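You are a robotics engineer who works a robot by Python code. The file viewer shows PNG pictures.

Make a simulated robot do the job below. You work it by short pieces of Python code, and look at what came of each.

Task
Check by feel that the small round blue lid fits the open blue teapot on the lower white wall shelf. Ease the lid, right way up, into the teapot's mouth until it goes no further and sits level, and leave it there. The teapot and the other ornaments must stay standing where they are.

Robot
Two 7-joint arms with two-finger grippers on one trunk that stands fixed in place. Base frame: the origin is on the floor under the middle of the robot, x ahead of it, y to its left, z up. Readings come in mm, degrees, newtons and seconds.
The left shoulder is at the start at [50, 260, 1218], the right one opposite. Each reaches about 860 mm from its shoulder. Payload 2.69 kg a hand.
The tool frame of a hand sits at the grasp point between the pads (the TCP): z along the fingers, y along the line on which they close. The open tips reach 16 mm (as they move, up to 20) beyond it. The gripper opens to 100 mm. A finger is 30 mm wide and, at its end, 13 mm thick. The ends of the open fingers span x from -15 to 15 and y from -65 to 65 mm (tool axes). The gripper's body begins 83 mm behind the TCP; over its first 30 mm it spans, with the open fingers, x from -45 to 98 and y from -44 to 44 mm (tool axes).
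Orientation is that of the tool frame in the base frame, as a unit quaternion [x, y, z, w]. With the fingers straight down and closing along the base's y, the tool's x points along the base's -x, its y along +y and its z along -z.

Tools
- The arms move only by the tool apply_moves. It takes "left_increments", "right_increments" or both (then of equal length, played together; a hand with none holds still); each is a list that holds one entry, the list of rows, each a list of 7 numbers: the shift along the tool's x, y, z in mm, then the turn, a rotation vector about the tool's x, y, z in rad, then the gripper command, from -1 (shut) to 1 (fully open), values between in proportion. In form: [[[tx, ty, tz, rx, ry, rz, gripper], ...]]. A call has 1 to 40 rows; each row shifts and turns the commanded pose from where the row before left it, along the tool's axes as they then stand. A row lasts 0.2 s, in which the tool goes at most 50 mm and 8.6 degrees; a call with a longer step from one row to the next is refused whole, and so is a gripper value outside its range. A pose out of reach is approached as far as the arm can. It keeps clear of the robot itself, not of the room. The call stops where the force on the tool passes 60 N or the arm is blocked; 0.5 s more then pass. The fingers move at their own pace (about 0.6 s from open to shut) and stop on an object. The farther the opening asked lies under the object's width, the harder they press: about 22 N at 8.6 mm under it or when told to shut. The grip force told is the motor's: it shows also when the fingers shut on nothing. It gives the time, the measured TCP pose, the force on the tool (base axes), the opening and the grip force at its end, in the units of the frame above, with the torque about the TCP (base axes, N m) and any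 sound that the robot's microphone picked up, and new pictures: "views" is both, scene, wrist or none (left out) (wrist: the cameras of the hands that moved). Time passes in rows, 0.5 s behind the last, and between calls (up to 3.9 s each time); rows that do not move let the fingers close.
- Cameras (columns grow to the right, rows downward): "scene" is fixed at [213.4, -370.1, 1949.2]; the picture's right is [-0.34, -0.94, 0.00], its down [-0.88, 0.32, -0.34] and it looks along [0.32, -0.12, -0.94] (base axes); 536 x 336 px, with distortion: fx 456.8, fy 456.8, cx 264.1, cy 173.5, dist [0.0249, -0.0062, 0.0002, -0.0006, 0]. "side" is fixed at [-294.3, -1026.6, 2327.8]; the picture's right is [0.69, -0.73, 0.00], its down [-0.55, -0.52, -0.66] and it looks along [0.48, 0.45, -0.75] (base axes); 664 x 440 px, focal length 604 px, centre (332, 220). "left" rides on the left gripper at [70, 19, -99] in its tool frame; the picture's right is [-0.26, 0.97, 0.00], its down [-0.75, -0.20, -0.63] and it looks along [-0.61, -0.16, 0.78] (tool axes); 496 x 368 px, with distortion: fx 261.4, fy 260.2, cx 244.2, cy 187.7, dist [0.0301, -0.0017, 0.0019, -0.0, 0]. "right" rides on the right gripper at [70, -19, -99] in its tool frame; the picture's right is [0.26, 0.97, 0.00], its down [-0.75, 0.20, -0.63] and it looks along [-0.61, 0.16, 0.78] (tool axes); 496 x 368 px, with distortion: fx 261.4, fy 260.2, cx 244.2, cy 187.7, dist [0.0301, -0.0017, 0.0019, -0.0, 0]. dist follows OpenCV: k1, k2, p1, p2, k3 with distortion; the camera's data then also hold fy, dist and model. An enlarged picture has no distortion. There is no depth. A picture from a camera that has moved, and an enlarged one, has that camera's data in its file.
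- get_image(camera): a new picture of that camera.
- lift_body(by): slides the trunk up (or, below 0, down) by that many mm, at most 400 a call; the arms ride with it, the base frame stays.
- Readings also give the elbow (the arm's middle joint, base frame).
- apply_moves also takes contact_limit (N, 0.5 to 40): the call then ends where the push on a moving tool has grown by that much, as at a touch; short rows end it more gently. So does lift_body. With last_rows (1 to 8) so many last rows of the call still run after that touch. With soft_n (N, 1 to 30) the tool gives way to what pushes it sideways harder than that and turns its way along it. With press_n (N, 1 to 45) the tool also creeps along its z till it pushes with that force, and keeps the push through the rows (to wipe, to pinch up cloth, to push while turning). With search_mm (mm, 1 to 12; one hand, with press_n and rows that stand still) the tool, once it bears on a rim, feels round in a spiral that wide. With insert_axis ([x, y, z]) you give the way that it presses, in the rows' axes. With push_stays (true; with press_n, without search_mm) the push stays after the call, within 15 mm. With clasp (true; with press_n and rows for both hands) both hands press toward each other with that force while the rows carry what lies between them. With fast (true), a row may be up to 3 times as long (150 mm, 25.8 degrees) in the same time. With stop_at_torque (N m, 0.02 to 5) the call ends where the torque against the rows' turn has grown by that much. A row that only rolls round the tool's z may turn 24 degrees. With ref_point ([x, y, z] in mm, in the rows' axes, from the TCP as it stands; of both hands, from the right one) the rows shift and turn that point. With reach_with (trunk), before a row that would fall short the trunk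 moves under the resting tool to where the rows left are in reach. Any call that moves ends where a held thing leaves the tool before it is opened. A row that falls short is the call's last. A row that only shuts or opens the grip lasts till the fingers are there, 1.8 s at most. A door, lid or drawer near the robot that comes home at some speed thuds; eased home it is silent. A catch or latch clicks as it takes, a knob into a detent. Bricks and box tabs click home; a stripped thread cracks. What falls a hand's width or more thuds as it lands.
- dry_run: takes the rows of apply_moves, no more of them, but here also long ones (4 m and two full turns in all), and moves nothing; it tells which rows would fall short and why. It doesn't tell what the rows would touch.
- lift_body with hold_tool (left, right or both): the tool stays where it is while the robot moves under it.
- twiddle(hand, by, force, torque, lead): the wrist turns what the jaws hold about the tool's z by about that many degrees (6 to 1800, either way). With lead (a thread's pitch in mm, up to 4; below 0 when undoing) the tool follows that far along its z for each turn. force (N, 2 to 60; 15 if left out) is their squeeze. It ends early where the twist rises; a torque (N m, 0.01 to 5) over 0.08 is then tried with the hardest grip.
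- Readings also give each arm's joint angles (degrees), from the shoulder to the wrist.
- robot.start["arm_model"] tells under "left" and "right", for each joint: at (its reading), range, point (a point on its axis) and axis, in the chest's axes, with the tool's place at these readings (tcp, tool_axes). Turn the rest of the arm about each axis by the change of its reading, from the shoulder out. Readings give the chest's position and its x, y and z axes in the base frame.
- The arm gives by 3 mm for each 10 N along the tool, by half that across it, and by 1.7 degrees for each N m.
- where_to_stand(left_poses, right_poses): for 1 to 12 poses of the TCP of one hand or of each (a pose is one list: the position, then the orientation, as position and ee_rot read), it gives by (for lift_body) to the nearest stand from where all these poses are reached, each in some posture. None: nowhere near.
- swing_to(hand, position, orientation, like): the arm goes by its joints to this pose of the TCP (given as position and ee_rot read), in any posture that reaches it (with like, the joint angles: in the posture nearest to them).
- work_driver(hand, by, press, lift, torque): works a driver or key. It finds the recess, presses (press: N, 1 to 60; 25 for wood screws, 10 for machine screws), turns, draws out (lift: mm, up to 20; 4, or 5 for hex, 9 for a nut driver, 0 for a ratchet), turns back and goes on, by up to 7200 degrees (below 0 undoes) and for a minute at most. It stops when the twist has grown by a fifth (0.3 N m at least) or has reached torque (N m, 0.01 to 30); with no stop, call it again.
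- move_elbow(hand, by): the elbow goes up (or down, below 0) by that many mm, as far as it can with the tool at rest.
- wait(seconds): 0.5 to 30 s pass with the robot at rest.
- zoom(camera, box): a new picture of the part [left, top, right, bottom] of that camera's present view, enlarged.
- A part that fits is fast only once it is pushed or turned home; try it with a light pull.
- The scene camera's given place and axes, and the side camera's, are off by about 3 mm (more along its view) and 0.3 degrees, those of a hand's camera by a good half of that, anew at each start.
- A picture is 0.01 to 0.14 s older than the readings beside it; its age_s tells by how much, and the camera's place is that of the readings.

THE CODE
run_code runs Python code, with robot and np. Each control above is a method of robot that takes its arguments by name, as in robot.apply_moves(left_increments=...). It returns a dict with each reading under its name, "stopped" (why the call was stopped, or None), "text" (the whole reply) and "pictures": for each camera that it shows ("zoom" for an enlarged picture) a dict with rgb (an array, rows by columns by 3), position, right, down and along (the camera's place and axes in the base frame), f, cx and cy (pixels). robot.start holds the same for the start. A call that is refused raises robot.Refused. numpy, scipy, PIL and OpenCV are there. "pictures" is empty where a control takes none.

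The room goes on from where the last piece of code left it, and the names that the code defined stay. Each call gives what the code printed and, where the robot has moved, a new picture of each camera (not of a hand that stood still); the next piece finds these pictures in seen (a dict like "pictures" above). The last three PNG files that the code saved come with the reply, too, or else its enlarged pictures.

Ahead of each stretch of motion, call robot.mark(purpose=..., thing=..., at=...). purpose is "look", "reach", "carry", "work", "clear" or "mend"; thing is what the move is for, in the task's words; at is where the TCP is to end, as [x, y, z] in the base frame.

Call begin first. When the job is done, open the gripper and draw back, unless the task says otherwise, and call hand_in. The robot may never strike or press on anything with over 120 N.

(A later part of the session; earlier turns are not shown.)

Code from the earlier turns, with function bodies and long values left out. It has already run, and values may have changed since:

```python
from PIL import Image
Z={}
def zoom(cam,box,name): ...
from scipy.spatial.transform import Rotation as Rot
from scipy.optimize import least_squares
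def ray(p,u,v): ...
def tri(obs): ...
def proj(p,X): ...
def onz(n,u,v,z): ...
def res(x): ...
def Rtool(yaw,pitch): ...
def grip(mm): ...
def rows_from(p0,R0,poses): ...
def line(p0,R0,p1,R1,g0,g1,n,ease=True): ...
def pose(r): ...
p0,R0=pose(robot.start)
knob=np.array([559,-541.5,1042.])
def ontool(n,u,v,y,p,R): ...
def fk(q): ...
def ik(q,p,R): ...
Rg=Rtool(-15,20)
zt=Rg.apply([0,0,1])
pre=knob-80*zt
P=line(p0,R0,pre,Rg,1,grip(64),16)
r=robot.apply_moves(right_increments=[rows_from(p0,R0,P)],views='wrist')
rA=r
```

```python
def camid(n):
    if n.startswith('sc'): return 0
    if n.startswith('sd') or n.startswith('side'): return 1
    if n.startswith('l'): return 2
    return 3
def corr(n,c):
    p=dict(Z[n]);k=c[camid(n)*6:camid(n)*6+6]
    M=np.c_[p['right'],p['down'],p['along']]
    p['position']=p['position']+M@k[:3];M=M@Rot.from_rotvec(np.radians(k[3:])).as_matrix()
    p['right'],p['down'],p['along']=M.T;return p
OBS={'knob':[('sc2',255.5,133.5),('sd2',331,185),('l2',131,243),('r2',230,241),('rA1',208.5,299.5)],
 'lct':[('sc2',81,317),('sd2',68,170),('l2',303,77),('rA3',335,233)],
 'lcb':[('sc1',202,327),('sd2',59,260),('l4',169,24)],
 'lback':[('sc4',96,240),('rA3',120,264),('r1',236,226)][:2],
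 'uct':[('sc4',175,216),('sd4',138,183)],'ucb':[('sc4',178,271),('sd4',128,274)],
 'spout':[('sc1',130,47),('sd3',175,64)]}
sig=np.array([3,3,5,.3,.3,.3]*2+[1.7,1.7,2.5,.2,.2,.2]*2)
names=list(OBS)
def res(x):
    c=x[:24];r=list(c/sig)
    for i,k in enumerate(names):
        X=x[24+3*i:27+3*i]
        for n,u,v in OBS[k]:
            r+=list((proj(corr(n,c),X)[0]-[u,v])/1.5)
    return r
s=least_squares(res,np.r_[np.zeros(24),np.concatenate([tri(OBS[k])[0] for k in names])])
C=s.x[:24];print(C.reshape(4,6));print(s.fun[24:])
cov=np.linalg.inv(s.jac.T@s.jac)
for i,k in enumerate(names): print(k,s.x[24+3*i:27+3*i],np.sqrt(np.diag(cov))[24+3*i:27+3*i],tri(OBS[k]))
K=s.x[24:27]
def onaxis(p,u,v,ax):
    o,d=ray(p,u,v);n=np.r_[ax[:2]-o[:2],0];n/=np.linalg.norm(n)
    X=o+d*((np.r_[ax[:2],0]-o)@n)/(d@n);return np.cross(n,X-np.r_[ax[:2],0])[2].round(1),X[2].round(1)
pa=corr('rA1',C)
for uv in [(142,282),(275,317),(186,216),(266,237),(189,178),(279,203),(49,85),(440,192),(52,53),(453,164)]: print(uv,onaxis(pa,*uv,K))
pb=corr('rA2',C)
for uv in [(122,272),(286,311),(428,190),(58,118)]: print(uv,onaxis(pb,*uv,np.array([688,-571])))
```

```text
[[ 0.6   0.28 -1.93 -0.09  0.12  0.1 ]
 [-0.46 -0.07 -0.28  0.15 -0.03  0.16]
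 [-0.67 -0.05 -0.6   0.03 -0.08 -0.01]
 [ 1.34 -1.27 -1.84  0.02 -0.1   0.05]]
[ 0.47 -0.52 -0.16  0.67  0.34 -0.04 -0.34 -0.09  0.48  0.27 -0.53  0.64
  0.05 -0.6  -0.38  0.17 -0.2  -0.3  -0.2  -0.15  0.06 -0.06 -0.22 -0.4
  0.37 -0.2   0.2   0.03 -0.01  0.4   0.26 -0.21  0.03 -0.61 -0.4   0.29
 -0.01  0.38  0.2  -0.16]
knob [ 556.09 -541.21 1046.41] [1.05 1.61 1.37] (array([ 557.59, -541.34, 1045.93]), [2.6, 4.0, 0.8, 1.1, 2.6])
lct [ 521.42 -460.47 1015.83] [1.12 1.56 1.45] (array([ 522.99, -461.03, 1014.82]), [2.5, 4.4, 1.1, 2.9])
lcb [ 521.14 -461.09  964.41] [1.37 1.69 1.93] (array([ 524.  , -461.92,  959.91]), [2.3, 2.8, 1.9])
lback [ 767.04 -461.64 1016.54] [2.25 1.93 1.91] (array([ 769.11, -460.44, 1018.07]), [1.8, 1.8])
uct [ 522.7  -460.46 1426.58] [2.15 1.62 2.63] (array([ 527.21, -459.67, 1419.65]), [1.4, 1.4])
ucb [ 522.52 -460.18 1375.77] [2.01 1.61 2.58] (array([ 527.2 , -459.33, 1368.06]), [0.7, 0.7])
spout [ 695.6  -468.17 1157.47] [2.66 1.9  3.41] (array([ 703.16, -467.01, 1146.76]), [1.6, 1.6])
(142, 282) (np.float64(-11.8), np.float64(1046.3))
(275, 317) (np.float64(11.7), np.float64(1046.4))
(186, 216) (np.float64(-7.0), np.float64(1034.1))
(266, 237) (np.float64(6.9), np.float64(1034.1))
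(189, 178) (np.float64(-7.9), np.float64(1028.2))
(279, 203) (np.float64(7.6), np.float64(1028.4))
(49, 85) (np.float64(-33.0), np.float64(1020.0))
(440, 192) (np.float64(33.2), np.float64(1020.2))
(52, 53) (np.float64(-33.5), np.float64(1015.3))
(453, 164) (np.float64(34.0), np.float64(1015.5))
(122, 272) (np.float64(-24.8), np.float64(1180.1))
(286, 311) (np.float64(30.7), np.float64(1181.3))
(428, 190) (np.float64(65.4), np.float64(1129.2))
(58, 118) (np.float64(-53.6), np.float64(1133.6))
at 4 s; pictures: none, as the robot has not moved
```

```python
G=np.array([556.5,-541.2,1047.8])
p,R=pose(rA)
robot.mark(purpose="reach",thing="small round blue lid",at=[float(v) for v in G])
r=robot.apply_moves(right_increments=[rows_from(p,R,line(p,R,G,Rg,grip(64),grip(44),7))],views='wrist');print(r['text'])
rB=r;Z['rB']=r['pictures']['right']
zoom('right',[150,70,340,215],'rB1')
```

```text
time: 5.3
left_position: [308.1, -10.9, 1275.8]
left_ee_rot: [0.0, 1.0, 0.0, 0.0]
left_ft_force: [-0.1, 0.3, -0.2]
left_ft_torque: [0.02, -0.05, 0.02]
left_finger_gap: 100.0
left_grasp_force: 0.1
left_joint angles: [127.0, 10.9, -80.9, 98.0, -51.2, 98.9, -86.8]
left_elbow: [307.6, 303.2, 1417.1]
right_position: [557.0, -542.9, 1049.4]
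right_ee_rot: [0.106, 0.811, -0.076, 0.57]
right_ft_force: [0.1, 0.0, 0.2]
right_ft_torque: [0.0, 0.0, 0.02]
right_finger_gap: 44.8
right_grasp_force: 0.0
right_joint angles: [0.1, 49.4, 13.0, 109.4, -155.8, 47.3, -151.9]
right_elbow: [68.2, -512.9, 1006.5]
right joints allow a turn about the tool's z of: [360.0, -50.0]
trunk travel left (down, up): [-276.0, 46.0]
chest position: [0.2, -0.1, 1219.2]
chest axes: [[1.0, 0.0, 0.0001], [0.0, 1.0, -0.0001], [-0.0001, 0.0001, 1.0]]
rB1 {'position': array([ 438.6, -529.3, 1016.3]), 'right': array([ 0.17,  0.96, -0.24]), 'down': array([-0.27,  0.28,  0.92]), 'along': array([ 0.95, -0.08,  0.31]), 'f': 663.9, 'cx': 246.0, 'cy': 299.1, 'age_s': 0.027, 'rgb': (369, 496, 3)}
at 5 s; pictures: scene, right, side, rB1.png
```

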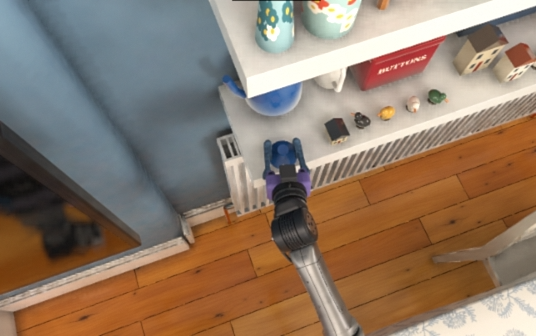

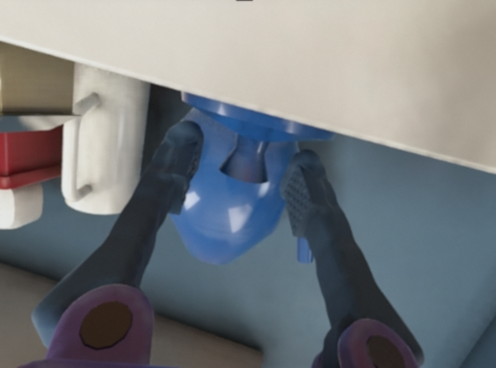

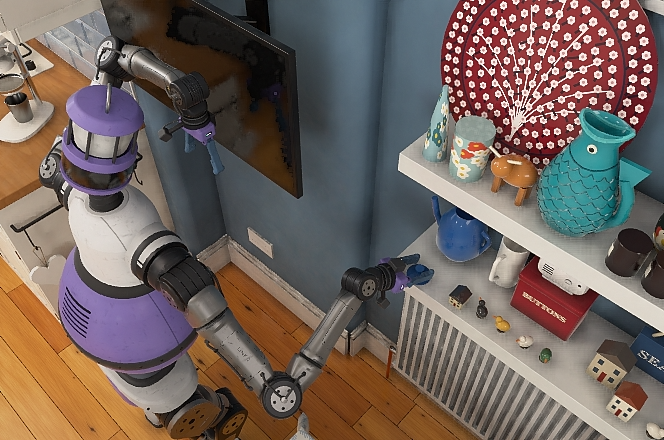

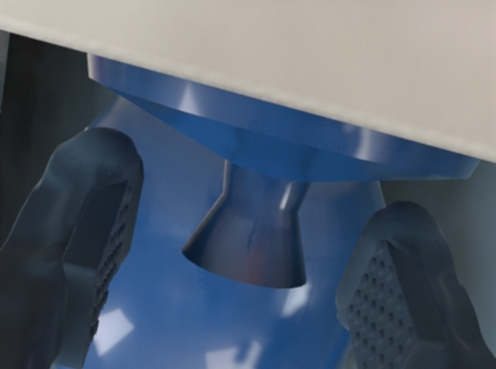

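```python
p,R=pose(rB)
def toolcam(n):
    q=dict(Z[n]);ref=robot.start['pictures']['right']
    q['position']=np.array([70,-19,-99.]);F=np.diag([-1,1,-1.])
    for k in('right','down','along'): q[k]=F@ref[k]
    return q
def pair(q,a,b,D):
    o,d1=ray(q,*a);_,d2=ray(q,*b);h=np.arccos(d1@d2)/2;m=(d1+d2)/np.linalg.norm(d1+d2)
    return o+m*D/2/np.sin(h)
print('knob in tool',pair(toolcam('rB1'),(182,252),(306,284),23.5),'base',pair(Z['rB1'],(182,252),(306,284),23.5))
print('rim in tool',pair(toolcam('rB1'),(89,77),(470,177),66.4),'base',pair(Z['rB1'],(89,77),(470,177),66.4))
print(R.inv().apply(Z['rB1']['position']-p))
zoom('scene',[240,127,330,183],'scB')
zoom('side',[370,240,450,300],'sdB')
zoom('right',[150,180,290,285],'rB2')
```

```text
knob in tool [-0.2  -0.65 -0.25] base [ 556.07 -541.6  1048.92]
rim in tool [23.41 -0.36 10.48] base [ 558.17 -541.92 1023.08]
[ 71.08 -17.41 -99.72]
scB {'position': array([ 213.4, -370.1, 1949.2]), 'right': array([-0.34, -0.94,  0.  ]), 'down': array([-0.88,  0.32, -0.34]), 'along': array([ 0.32, -0.12, -0.94]), 'f': 2709.2, 'cx': 143.9, 'cy': 275.5, 'age_s': 0.024, 'rgb': (332, 536, 3)}
sdB {'position': array([ -294.3, -1026.6,  2327.8]), 'right': array([ 0.69, -0.73,  0.  ]), 'down': array([-0.55, -0.52, -0.66]), 'along': array([ 0.48,  0.45, -0.75]), 'f': 4432.6, 'cx': -240.0, 'cy': -146.7, 'age_s': 0.029, 'rgb': (440, 664, 3)}
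rB2 {'position': array([ 438.6, -529.3, 1016.3]), 'right': array([ 0.17,  0.96, -0.24]), 'down': array([-0.27,  0.28,  0.92]), 'along': array([ 0.95, -0.08,  0.31]), 'f': 918.7, 'cx': 332.4, 'cy': 27.3, 'age_s': 0.027, 'rgb': (369, 496, 3)}
at 5 s; pictures: scB.png, sdB.png, rB2.png
```

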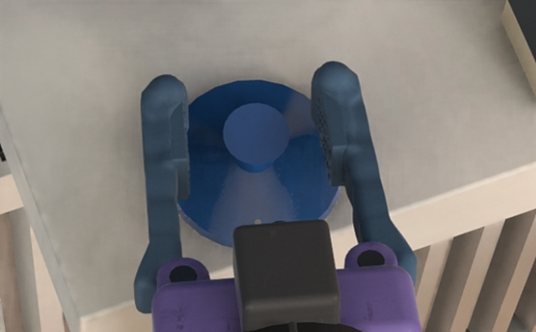

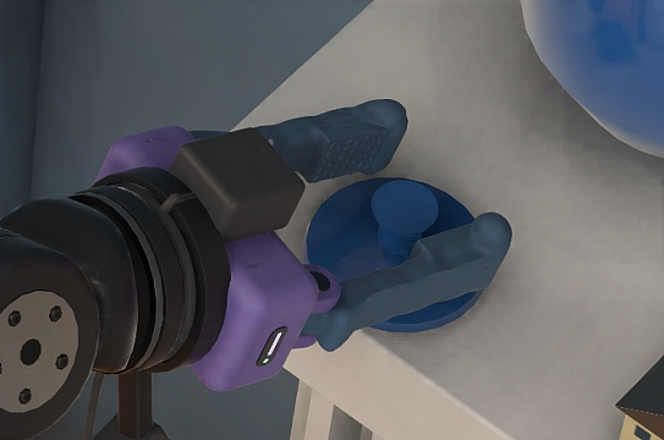

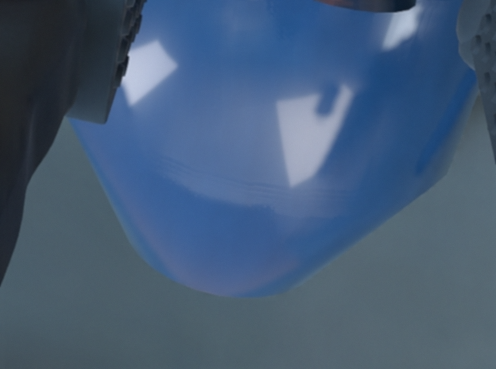

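```python
robot.mark(purpose="reach",thing="small round blue lid",at=[float(v) for v in G])
gH=grip(13)
r=robot.apply_moves(right_increments=[[[0,0,0,0,0,0,gH]]],views='wrist');print('\n'.join(l for l in r['text'].split('\n') if not l.startswith('left')))
rC=r;Z['rC']=r['pictures']['right']
zoom('right',[150,70,340,215],'rC1')
zoom('side',[370,240,450,300],'sdC')
```

```text
time: 6.1
right_position: [556.9, -542.8, 1049.2]
right_ee_rot: [0.106, 0.811, -0.076, 0.57]
right_ft_force: [0.5, -0.4, -0.4]
right_mean force: [0.38, -0.14, 0.22]
right_ft_torque: [0.02, 0.01, 0.01]
right_finger_gap: 17.2
right_grasp_force: 8.3
right_joint angles: [0.1, 49.4, 13.0, 109.4, -155.8, 47.3, -151.8]
right_elbow: [68.2, -512.9, 1006.5]
right joints allow a turn about the tool's z of: [360.0, -50.0]
trunk travel left (down, up): [-276.0, 46.0]
chest position: [0.3, -0.1, 1219.2]
chest axes: [[1.0, 0.0, 0.0], [0.0, 1.0, 0.0], [0.0, 0.0, 1.0]]
rC1 {'position': array([ 438.6, -529.3, 1016. ]), 'right': array([ 0.17,  0.96, -0.24]), 'down': array([-0.27,  0.28,  0.92]), 'along': array([ 0.95, -0.08,  0.31]), 'f': 663.9, 'cx': 246.0, 'cy': 299.1, 'age_s': 0.028, 'rgb': (369, 496, 3)}
sdC {'position': array([ -294.3, -1026.6,  2327.8]), 'right': array([ 0.69, -0.73,  0.  ]), 'down': array([-0.55, -0.52, -0.66]), 'along': array([ 0.48,  0.45, -0.75]), 'f': 4432.6, 'cx': -240.0, 'cy': -146.7, 'age_s': 0.031, 'rgb': (440, 664, 3)}
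at 6 s; pictures: scene, right, side, rC1.png, sdC.png
```

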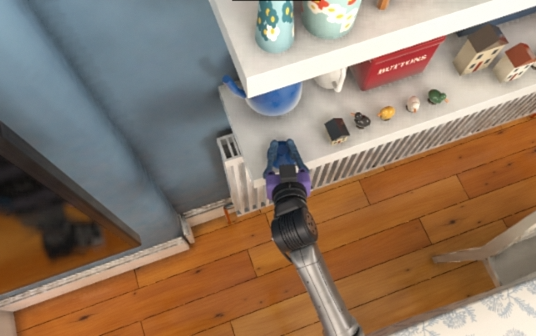

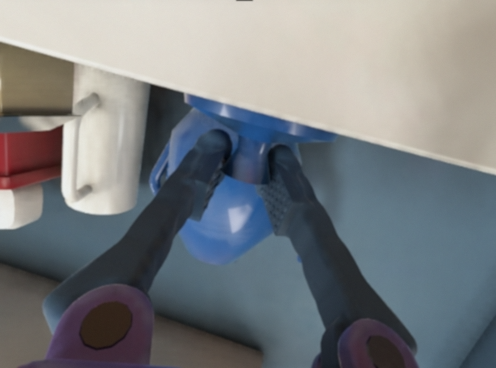

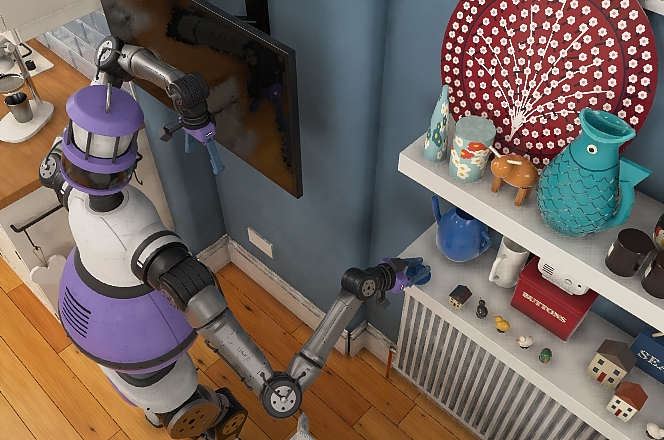

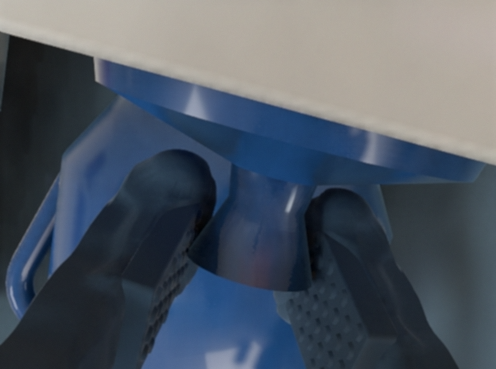

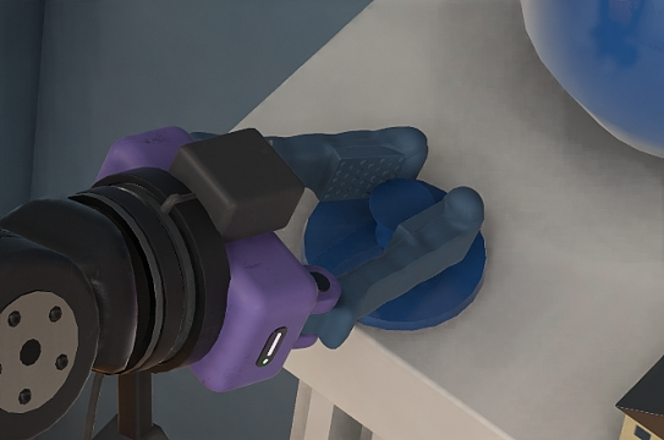

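```python
def show(r): print('\n'.join(l for l in r['text'].split('\n') if not l.startswith(('left','chest','trunk'))),'| stopped:',r['stopped'])
def bez(ctrl,R,g,n):
    from math import comb
    ctrl=np.array(ctrl,float);m=len(ctrl)-1;out=[]
    for i in range(1,n+1):
        s=i/n;s=s*s*(3-2*s)
        out.append((sum(comb(m,k)*s**k*(1-s)**(m-k)*ctrl[k] for k in range(m+1)),R,g))
    return out
cmd=np.array([556.8,-542.2,1048.6])
H=np.array([622,-556,1240.])
gH=-1
P=bez([cmd,cmd+[0,0,110],cmd+[0,0,185],H],Rg,gH,14)
robot.mark(purpose="carry",thing="small round blue lid",at=[float(v) for v in H])
r=robot.apply_moves(right_increments=[[[0,0,0,0,0,0,gH]]+rows_from(cmd,Rg,P)],views='wrist');show(r)
cmd=H.copy();rD=r;Z['rD']=r['pictures']['right']
zoom('right',[150,70,340,215],'rD1')
zoom('right',[185,35,325,140],'rD2')
zoom('side',[390,160,510,270],'sdD')
```

```text
time: 9.6
right_position: [620.0, -555.7, 1241.3]
right_ee_rot: [0.106, 0.811, -0.076, 0.57]
right_ft_force: [-0.5, 0.4, -0.4]
right_ft_torque: [0.02, 0.0, -0.02]
right_finger_gap: 16.4
right_grasp_force: 22.4
right_joint angles: [46.6, 62.9, -13.7, 95.9, -139.6, 62.5, -153.8]
right_elbow: [173.7, -553.6, 1124.6]
right joints allow a turn about the tool's z of: [360.0, -30.0] | stopped: None
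rD1 {'position': array([ 502.9, -543.3, 1209.4]), 'right': array([ 0.16,  0.96, -0.25]), 'down': array([-0.27,  0.28,  0.92]), 'along': array([ 0.95, -0.08,  0.31]), 'f': 663.9, 'cx': 246.0, 'cy': 299.1, 'age_s': 0.035, 'rgb': (369, 496, 3)}
rD2 {'position': array([ 502.9, -543.3, 1209.4]), 'right': array([ 0.16,  0.96, -0.25]), 'down': array([-0.27,  0.28,  0.92]), 'along': array([ 0.95, -0.08,  0.31]), 'f': 922.2, 'cx': 210.1, 'cy': 537.5, 'age_s': 0.035, 'rgb': (369, 496, 3)}
sdD {'position': array([ -294.3, -1026.6,  2327.8]), 'right': array([ 0.69, -0.73,  0.  ]), 'down': array([-0.55, -0.52, -0.66]), 'along': array([ 0.48,  0.45, -0.75]), 'f': 2417.8, 'cx': -140.0, 'cy': 240.0, 'age_s': 0.038, 'rgb': (440, 664, 3)}
at 10 s; pictures: scene, right, side, rD1.png, rD2.png, sdD.png
```

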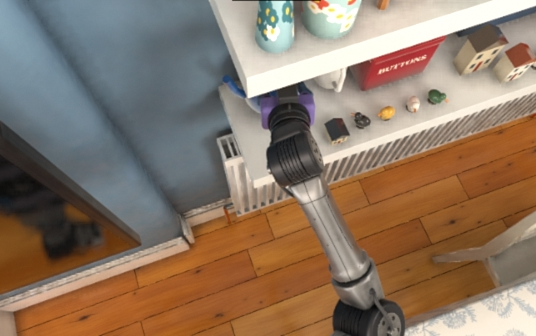

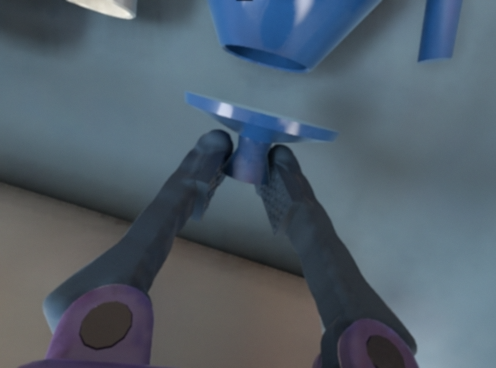

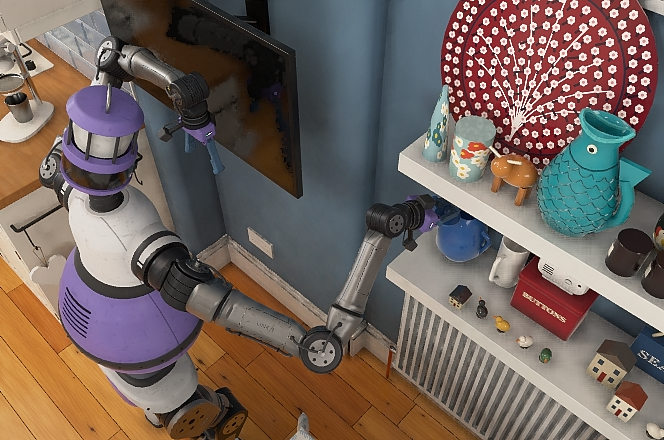

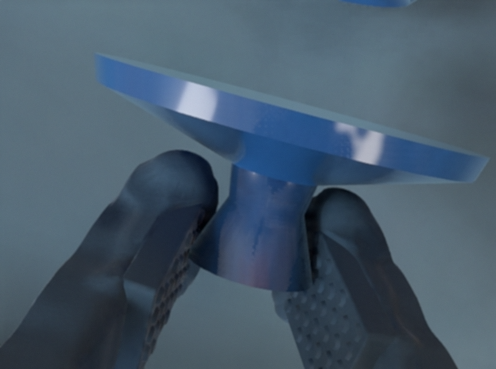

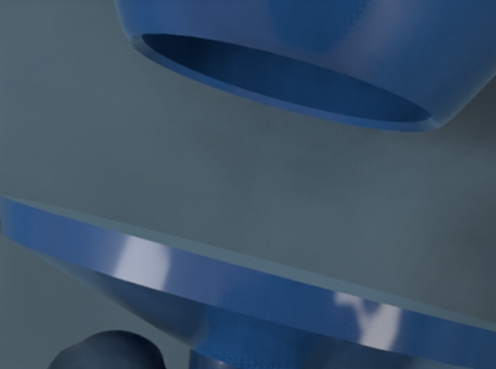

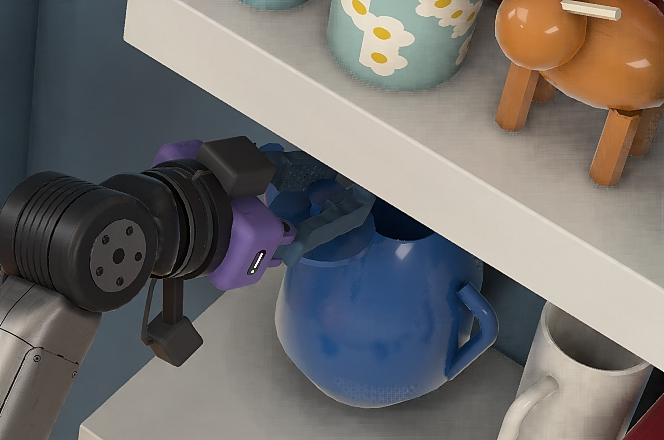

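```python
zoom('right',[215,20,320,99],'rD3')
zoom('right',[178,70,348,197],'rD4')
def up(n,k=2,box=None,out=None):
    im=Image.fromarray(Z[n]['rgb'])
    if box: im=im.crop(box)
    im.resize((im.width*k,im.height*k),Image.BICUBIC).save(out or n+'_up.png')
up('rD3');up('rD4');up('sd3',6,(265,90,405,200))
```

```text
rD3 {'position': array([ 502.9, -543.3, 1209.4]), 'right': array([ 0.16,  0.96, -0.25]), 'down': array([-0.27,  0.28,  0.92]), 'along': array([ 0.95, -0.08,  0.31]), 'f': 1232.2, 'cx': 138.8, 'cy': 787.2, 'age_s': 0.035, 'rgb': (369, 496, 3)}
rD4 {'position': array([ 502.9, -543.3, 1209.4]), 'right': array([ 0.16,  0.96, -0.25]), 'down': array([-0.27,  0.28,  0.92]), 'along': array([ 0.95, -0.08,  0.31]), 'f': 758.3, 'cx': 193.9, 'cy': 341.7, 'age_s': 0.035, 'rgb': (369, 496, 3)}
at 10 s; pictures: rD3_up.png, rD4_up.png, sd3_up.png
```

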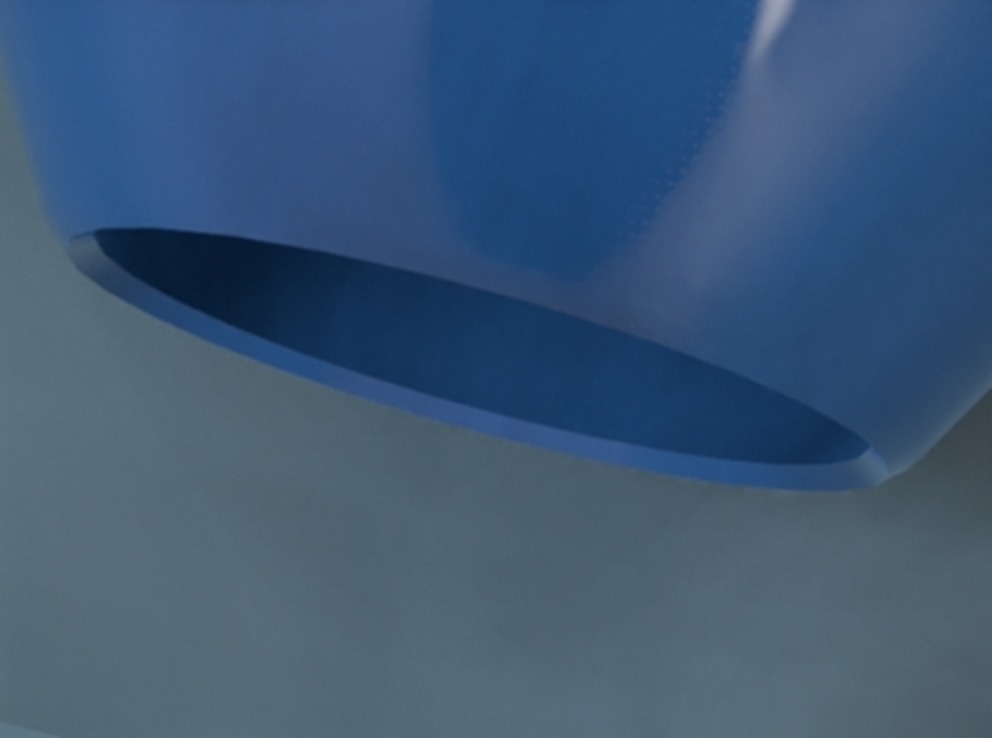

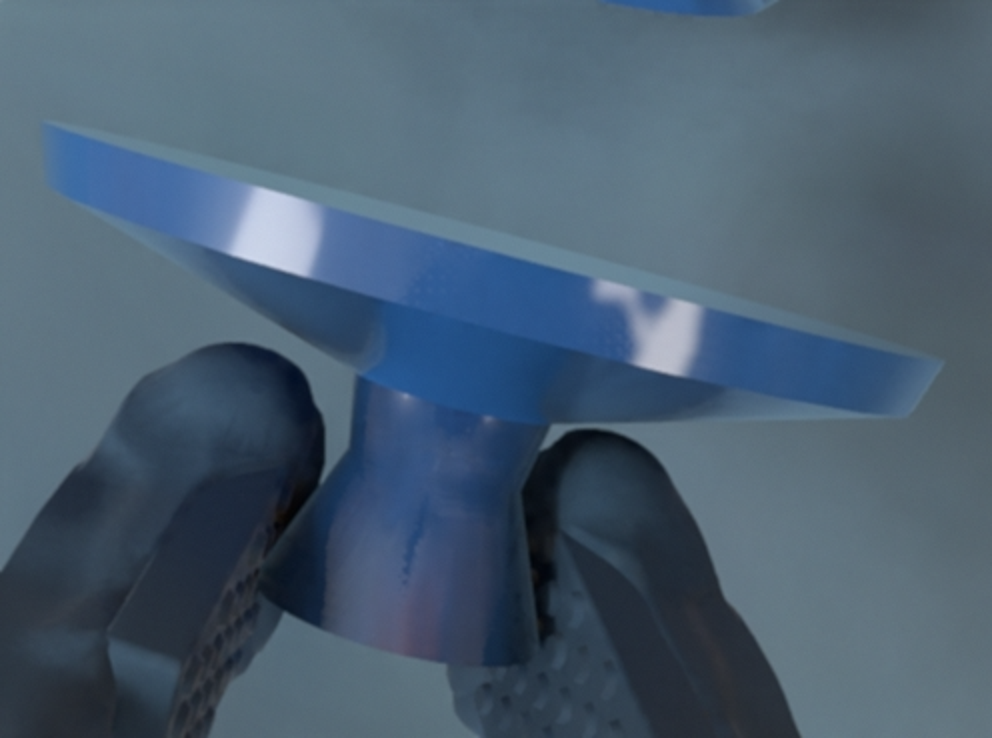

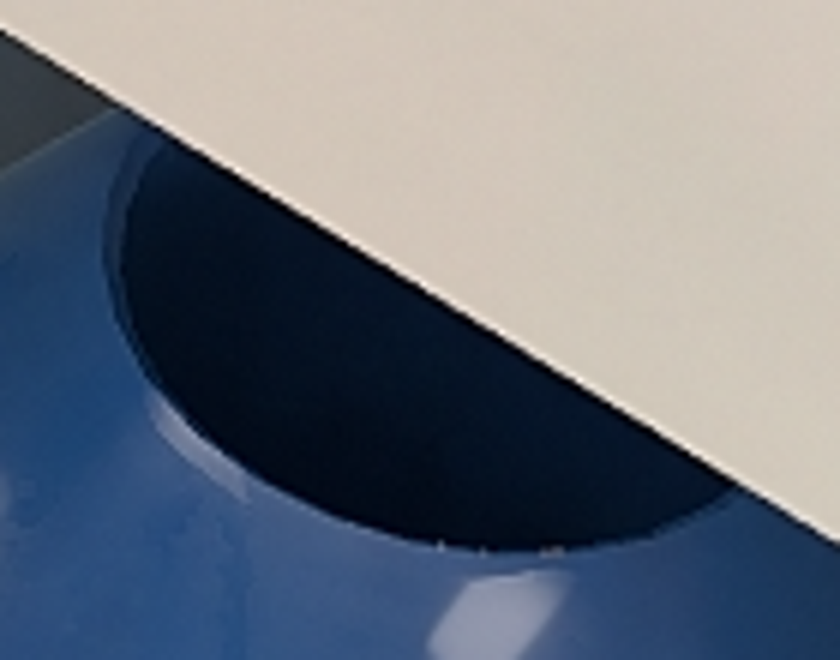

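```python
RIM={'rD3':[(u/2,v/2) for u,v in [(68,245),(95,231),(150,227),(250,238),(400,267),(550,308),(700,360),(800,406),(868,446),(888,472),(850,490),(780,490),(650,474),(500,439),(350,395),(200,338),(110,291)]],
 'sd3':[(265+u/6,90+v/6) for u,v in [(140,140),(110,200),(103,260),(118,325),(160,395),(250,472),(350,522),(450,547),(550,552),(650,540),(735,500)]],
 'r3':[(0,206),(30,207),(70,212),(115,223),(0,284),(40,298),(90,308)],
 'rA2':[(150,294),(180,307),(215,316),(250,318),(275,315)],
 'rB2':[(175,282),(205,293),(240,298),(270,295)]}
OBS['knob']=OBS['knob'][:5]+[('rB1',244,268)]
def stn(n): return {'rA':1,'rB':2,'rC':2,'rD':3}.get(n[:2],0) if camid(n)==3 else None
def corr2(n,c,e):
    c=c.copy();k=stn(n)
    if k is not None: c[18:24]+=e[6*k:6*k+6]
    return corr(n,c)
th=np.linspace(0,2*np.pi,721)
def circres(p,ctr,rad,pts,N=None):
    ring=np.c_[np.cos(th),np.sin(th),0*th]*rad
    if N is not None: ring=N.apply(ring)
    U=proj(p,ctr+ring);out=[]
    for q in pts:
        i=np.argmin(((U[:-1]+U[1:])/2-q).__pow__(2).sum(1));t=U[i+1]-U[i];t/=np.linalg.norm(t);d=np.array(q)-U[i]
        out.append(t[0]*d[1]-t[1]*d[0])
    return np.array(out)
nn=len(names)
def res2(x):
    c=x[:24];e=x[24:48];m=x[48:52];r=list(c/sig)+list(e/np.array([.7,.7,.7,.15,.15,.15]*4))
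    for i,k in enumerate(names):
        X=x[52+3*i:55+3*i]
        for n,u,v in OBS[k]: r+=list((proj(corr2(n,c,e),X)[0]-[u,v])/1.5)
    for n,pts in RIM.items(): r+=list(circres(corr2(n,c,e),m[:3],m[3],pts)/1.0)
    return r
s2=least_squares(res2,np.r_[C,np.zeros(24),688,-568,1180,30,s.x[24:]])
cov=np.linalg.inv(s2.jac.T@s2.jac);sd=np.sqrt(np.diag(cov))
C2,E2,M=s2.x[:24],s2.x[24:48],s2.x[48:52]
print(C2.reshape(4,6),E2.reshape(4,6));print('mouth',M,sd[48:52]);print('knob',s2.x[52:55]);print(s2.fun[-44:])
pD=corr2('rD4',C2,E2)
Dl=np.linalg.norm(onz('sc2',164,165,1018)-onz('sc2',343,163,1018));print(Dl)
Lb=pair(pD,(21.5,60),(472,181),66.8);Lk=pair(pD,(129,291),(269,328),23.5)
print('lid bottom',Lb,'knob top',Lk,'delta',M[:3]-Lb)
print('raw',pair(Z['rD4'],(21.5,60),(472,181),66.8),pair(Z['rD3'],(34,122.5),(444,237),2*M[3]))
```

```text
[[ 0.54 -0.12 -2.05 -0.05  0.1   0.09]
 [-0.47 -0.32 -1.54  0.18 -0.02  0.06]
 [-0.59  0.4  -0.78 -0.03 -0.09 -0.05]
 [ 1.03 -1.02 -0.48 -0.02 -0.04 -0.12]] [[-0.26 -0.12 -0.07 -0.03 -0.15  0.01]
 [ 0.19  0.31  0.01 -0.08  0.    0.  ]
 [-0.02 -0.09 -0.06 -0.02  0.03 -0.02]
 [ 0.26 -0.26  0.08  0.12  0.09 -0.06]]
mouth [ 696.21 -568.15 1179.17   29.98] [1.45 1.64 1.25 0.2 ]
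knob [ 556.8  -541.07 1047.76]
[ 0.24 -0.33  0.37  0.13  0.58  0.4   0.04 -1.15 -0.45  0.75 -0.6  -0.47
  0.75  0.33  0.44  0.09 -0.47 -0.52  0.01  0.38  0.44  0.32 -0.19 -0.19
 -0.26 -0.28  0.46  0.12 -0.01 -0.15 -0.1  -0.73 -0.7   0.13 -0.27  0.33
  0.28 -0.24  0.15 -0.37 -0.06 -0.17 -0.12  0.5 ]
66.46456019021744
lid bottom [ 620.71 -553.7  1210.17] knob top [ 621.87 -553.41 1240.63] delta [ 75.5  -14.45 -31.  ]
raw [ 620.53 -554.54 1212.02] [ 695.6  -568.74 1180.45]
at 10 s; pictures: none, as the robot has not moved
```

```python
T=cmd+np.array([75.3,-14.4,-23])
robot.mark(purpose="carry",thing="small round blue lid",at=[float(v) for v in T])
P=bez([cmd,cmd+[55,-10.5,-5],T],Rg,gH,8)
r=robot.apply_moves(right_increments=[rows_from(cmd,Rg,P)],views='wrist');show(r)
cmd=T.copy();rE=r
zoom('right',[178,45,348,172],'rE1');up('rE1')
zoom('side',[390,160,510,270],'sdE')
```

```text
time: 11.5
right_position: [696.7, -571.1, 1217.0]
right_ee_rot: [0.106, 0.811, -0.076, 0.57]
right_ft_force: [-0.6, -0.5, -0.4]
right_ft_torque: [-0.03, 0.0, -0.01]
right_finger_gap: 16.4
right_grasp_force: 21.7
right_joint angles: [61.6, 57.5, -31.9, 77.5, -140.0, 51.8, -156.2]
right_elbow: [224.4, -532.8, 1145.9]
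right joints allow a turn about the tool's z of: [360.0, -20.0] | stopped: None
rE1 {'position': array([ 577.1, -556.9, 1185.6]), 'right': array([ 0.16,  0.96, -0.24]), 'down': array([-0.27,  0.28,  0.92]), 'along': array([ 0.95, -0.08,  0.31]), 'f': 760.2, 'cx': 193.8, 'cy': 414.6, 'age_s': 0.039, 'rgb': (369, 496, 3)}
sdE {'position': array([ -294.3, -1026.6,  2327.8]), 'right': array([ 0.69, -0.73,  0.  ]), 'down': array([-0.55, -0.52, -0.66]), 'along': array([ 0.48,  0.45, -0.75]), 'f': 2417.8, 'cx': -140.0, 'cy': 240.0, 'age_s': 0.041, 'rgb': (440, 664, 3)}
at 12 s; pictures: scene, right, side, rE1.png, rE1_up.png, sdE.png
```

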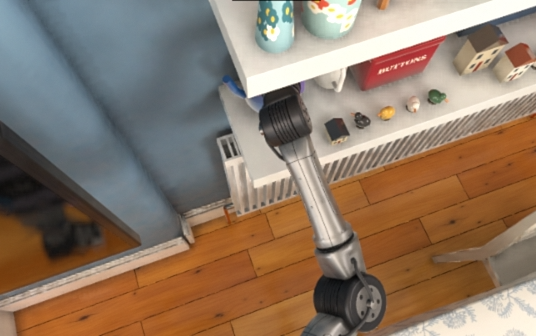

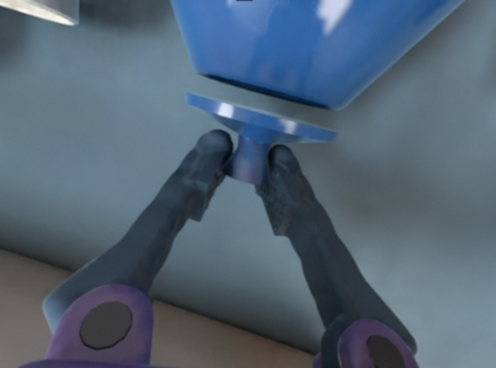

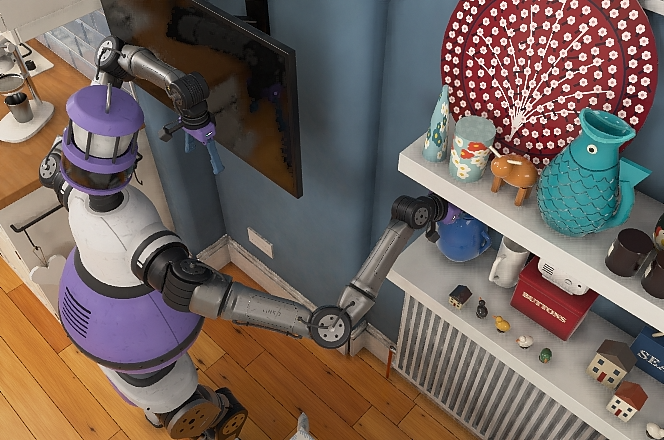

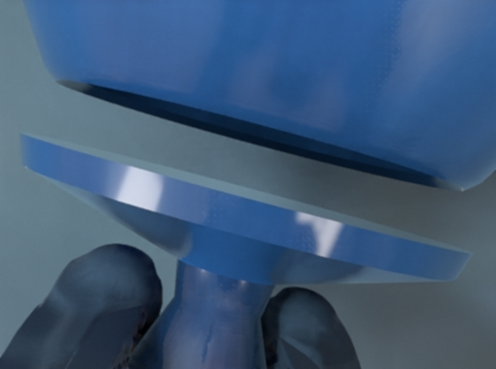

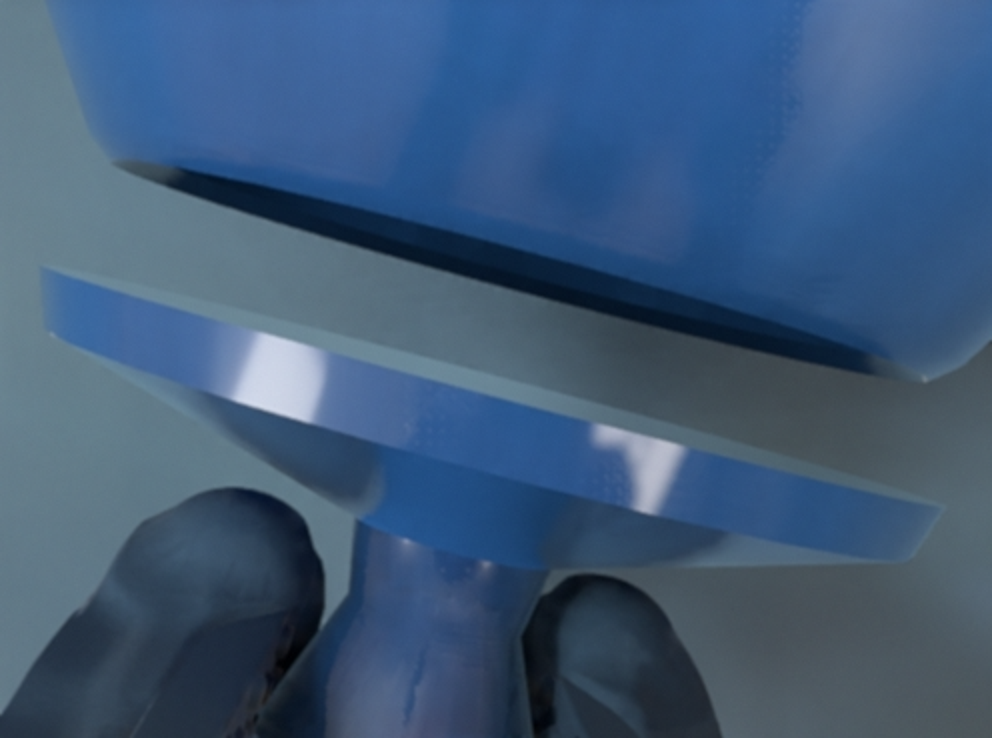

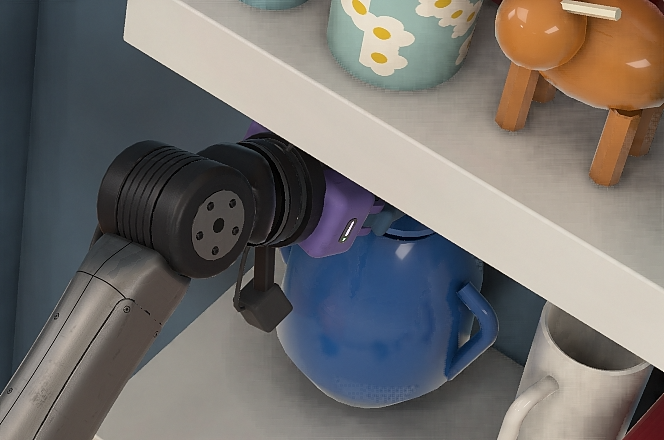

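```python
q=Z['rE1']
Lb=pair(q,(20.5,132),(472,253.5),66.6);Mm=pair(q,(56,81),(464,190.5),60.0)
print(Lb,Mm,'delta',Mm-Lb)
def fitc(q,pts,rad,c0):
    s=least_squares(lambda x:circres(q,x[:3],rad,pts,Rot.from_rotvec(np.radians([x[3],x[4],0]))),np.r_[c0,0,0.5]);return s.x,np.abs(s.fun).max()
print('lid',fitc(q,[(u/2,v/2) for u,v in [(41,264),(944,507),(150,303),(300,346),(500,401),(700,453),(850,490),(300,322),(500,373),(700,430)]],33.3,Lb))
print('mouth',fitc(q,[(u/2,v/2) for u,v in [(112,162),(928,381),(300,190),(500,240),(700,298),(850,347),(300,231),(500,287),(700,337),(850,370)]],30,Mm))
zoom('side',[425,200,505,253],'sdE2')
pS=corr('sdE2',C2)
from PIL import ImageDraw
im=Image.fromarray(Z['sdE2']['rgb']).point(lambda v:min(255,int(v*1.7)));d=ImageDraw.Draw(im)
for ctr,rad,col in((M[:3],30,'yellow'),(M[:3]-(Mm-Lb),33.3,'red')):
    for u,v in proj(pS,ctr+np.c_[np.cos(th),np.sin(th),0*th][::15]*rad): d.point((u,v),fill=col)
im.crop((180,120,480,340)).resize((1200,880),Image.BICUBIC).save('ov.png')
```

```text
[ 694.38 -568.24 1188.14] [ 695.62 -568.54 1179.92] delta [ 1.25 -0.31 -8.21]
lid (array([ 694.35, -568.23, 1187.89,    0.18,    0.34]), np.float64(0.5223392120376595))
mouth (array([ 695.01, -568.63, 1180.2 ,    0.2 ,   -0.09]), np.float64(0.9859240520695629))
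sdE2 {'position': array([ -294.3, -1026.6,  2327.8]), 'right': array([ 0.69, -0.73,  0.  ]), 'down': array([-0.55, -0.52, -0.66]), 'along': array([ 0.48,  0.45, -0.75]), 'f': 5016.9, 'cx': -771.9, 'cy': 166.1, 'age_s': 0.041, 'rgb': (440, 664, 3)}
at 12 s; pictures: sdE2.png, ov.png
```

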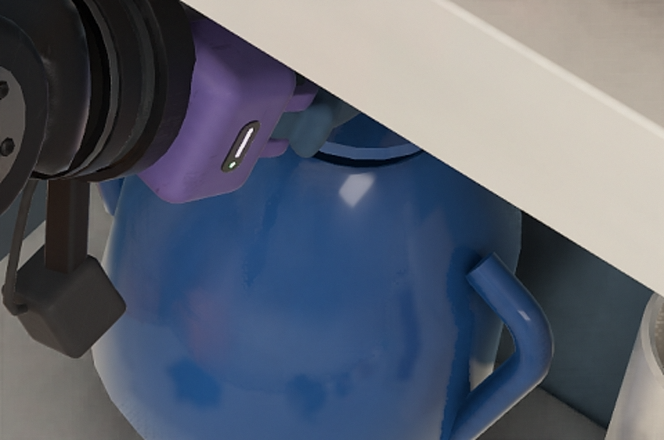

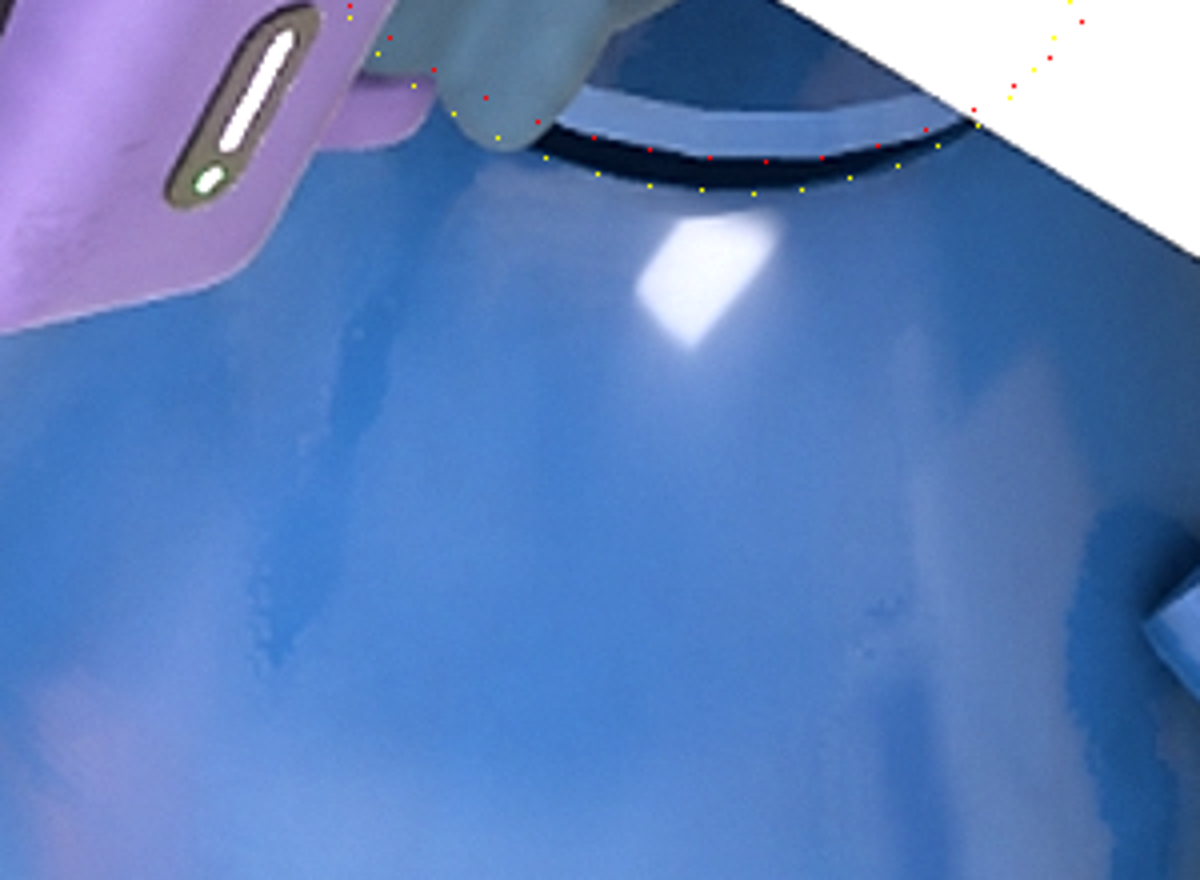

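```python
dz=np.cumsum([1.5,1.5,1.5,1,1]+[0.5]*14)
P=[(cmd+np.array([0.8*min(1,z/4.5),-0.3*min(1,z/4.5),-z]),Rg,gH) for z in dz]
robot.mark(purpose="carry",thing="small round blue lid",at=[float(v) for v in cmd+[0.8,-0.3,-8.5]])
r=robot.apply_moves(right_increments=[rows_from(cmd,Rg,P)],contact_limit=3,views='wrist');show(r)
rF=r
zoom('right',[178,45,348,172],'rF1');up('rF1')
zoom('side',[425,200,505,253],'sdF')
```

```text
time: 15.1
right_position: [696.9, -568.9, 1208.6]
right_ee_rot: [0.106, 0.811, -0.076, 0.57]
right_ft_force: [0.7, 0.0, 0.7]
right_ft_torque: [-0.01, -0.05, 0.01]
right_finger_gap: 16.4
right_grasp_force: 22.2
right_joint angles: [60.5, 57.4, -32.1, 77.4, -140.5, 50.7, -155.5]
right_elbow: [217.2, -530.9, 1140.0]
right joints allow a turn about the tool's z of: [360.0, -20.0]
stopped in row 16 (right hand): the force on the tool changed by as much as was asked; the commanded pose now lies on the row's line, as far along as the tool got | stopped: stopped in row 16 (right hand): the force on the tool changed by as much as was asked; the commanded pose now lies on the row's line, as far along as the tool got
rF1 {'position': array([ 580.1, -556.2, 1176.8]), 'right': array([ 0.16,  0.96, -0.25]), 'down': array([-0.27,  0.28,  0.92]), 'along': array([ 0.95, -0.08,  0.31]), 'f': 760.2, 'cx': 193.8, 'cy': 414.6, 'age_s': 0.032, 'rgb': (369, 496, 3)}
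sdF {'position': array([ -294.3, -1026.6,  2327.8]), 'right': array([ 0.69, -0.73,  0.  ]), 'down': array([-0.55, -0.52, -0.66]), 'along': array([ 0.48,  0.45, -0.75]), 'f': 5016.9, 'cx': -771.9, 'cy': 166.1, 'age_s': 0.035, 'rgb': (440, 664, 3)}
at 15 s; pictures: scene, right, side, rF1.png, rF1_up.png, sdF.png
```

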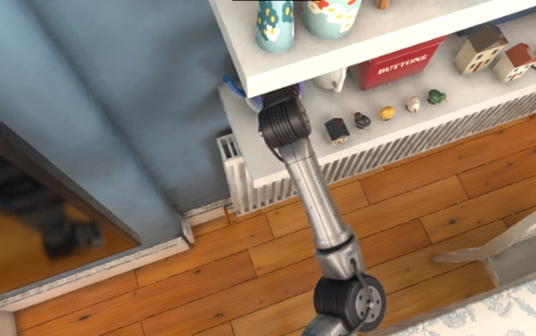

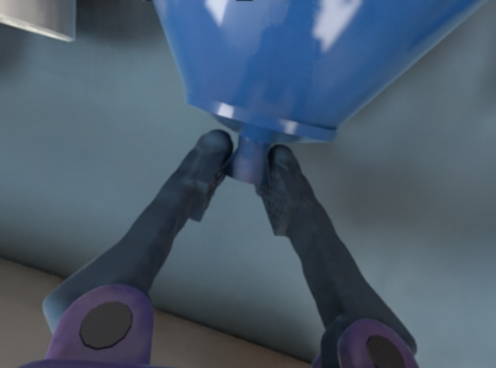

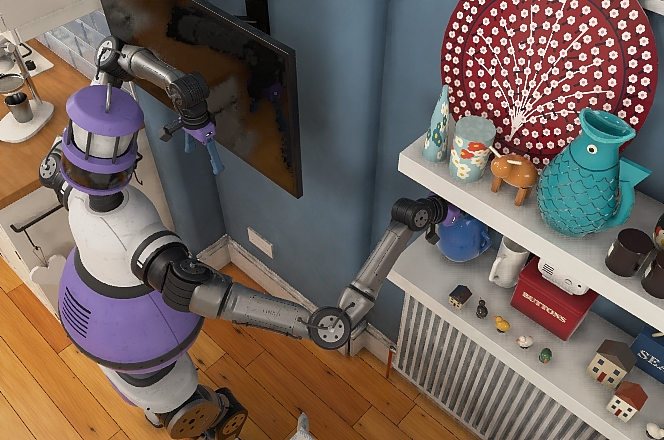

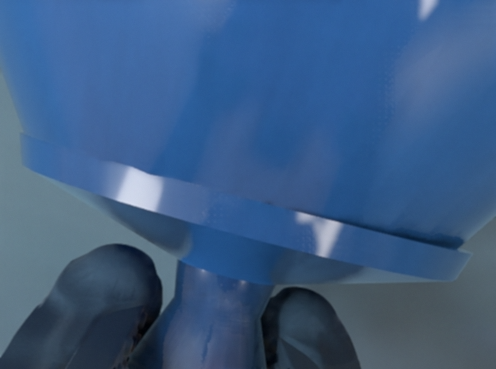

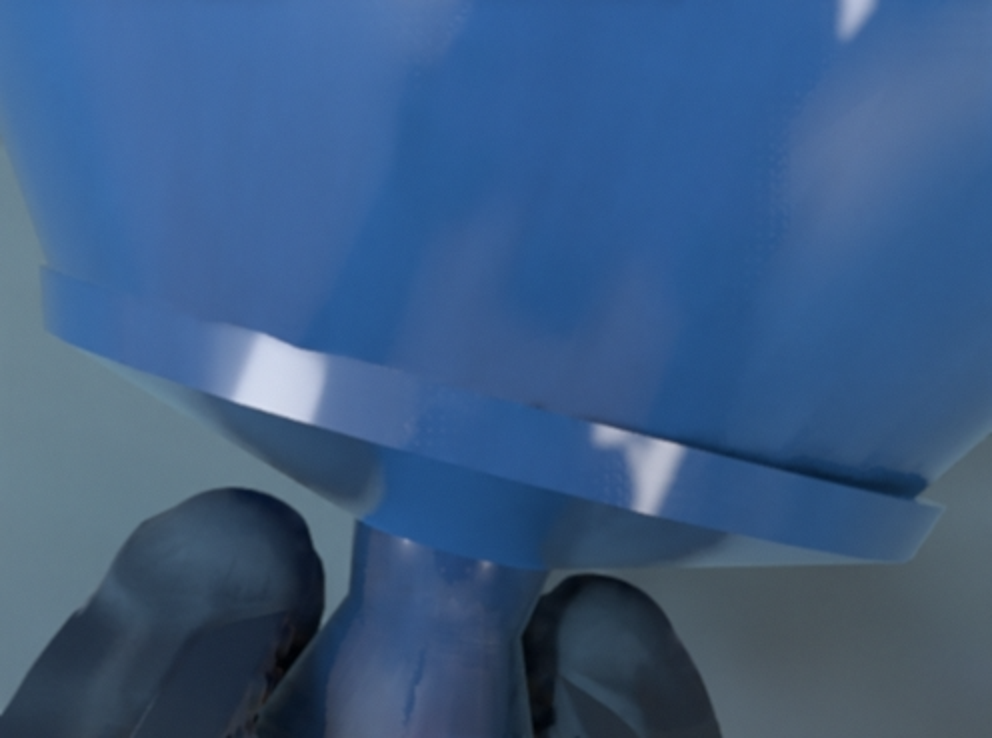

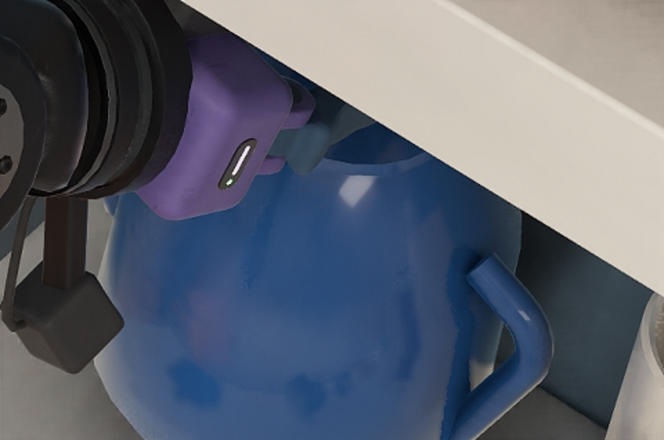

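```python
p,R=pose(rF)
robot.mark(purpose="work",thing="small round blue lid",at=[float(v) for v in p+[0,0,-0.5]])
P=[(p+np.array([0,0,-0.4*i]),Rg,gH) for i in range(1,11)]
r=robot.apply_moves(right_increments=[rows_from(p,Rg,P)],contact_limit=5,views='wrist');show(r)
rG=r
zoom('right',[178,45,348,172],'rG1');up('rG1')
zoom('side',[425,200,505,253],'sdG')
for a in (rE,rF,rG): print(fk(a['right_joint angles'])[0])
```

```text
time: 17.4
right_position: [696.7, -569.3, 1208.6]
right_ee_rot: [0.105, 0.811, -0.076, 0.571]
right_ft_force: [-0.5, -0.2, 2.5]
right_ft_torque: [-0.02, -0.04, -0.03]
right_finger_gap: 16.4
right_grasp_force: 21.4
right_joint angles: [60.5, 57.5, -32.2, 77.3, -140.5, 50.5, -155.5]
right_elbow: [223.3, -533.4, 1143.8]
right joints allow a turn about the tool's z of: [360.0, -20.0]
stopped in row 9 (right hand): the force on the tool changed by as much as was asked; the commanded pose now lies on the row's line, as far along as the tool got | stopped: stopped in row 9 (right hand): the force on the tool changed by as much as was asked; the commanded pose now lies on the row's line, as far along as the tool got
rG1 {'position': array([ 580. , -556.7, 1176.6]), 'right': array([ 0.16,  0.96, -0.25]), 'down': array([-0.28,  0.28,  0.92]), 'along': array([ 0.95, -0.08,  0.31]), 'f': 760.2, 'cx': 193.8, 'cy': 414.6, 'age_s': 0.037, 'rgb': (369, 496, 3)}
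sdG {'position': array([ -294.3, -1026.6,  2327.8]), 'right': array([ 0.69, -0.73,  0.  ]), 'down': array([-0.55, -0.52, -0.66]), 'along': array([ 0.48,  0.45, -0.75]), 'f': 5016.9, 'cx': -771.9, 'cy': 166.1, 'age_s': 0.039, 'rgb': (440, 664, 3)}
[ 695.17 -569.61 1217.9 ]
[ 697.24 -568.78 1207.35]
[ 697.19 -569.97 1207.13]
at 17 s; pictures: scene, side, rG1.png, rG1_up.png, sdG.png
```

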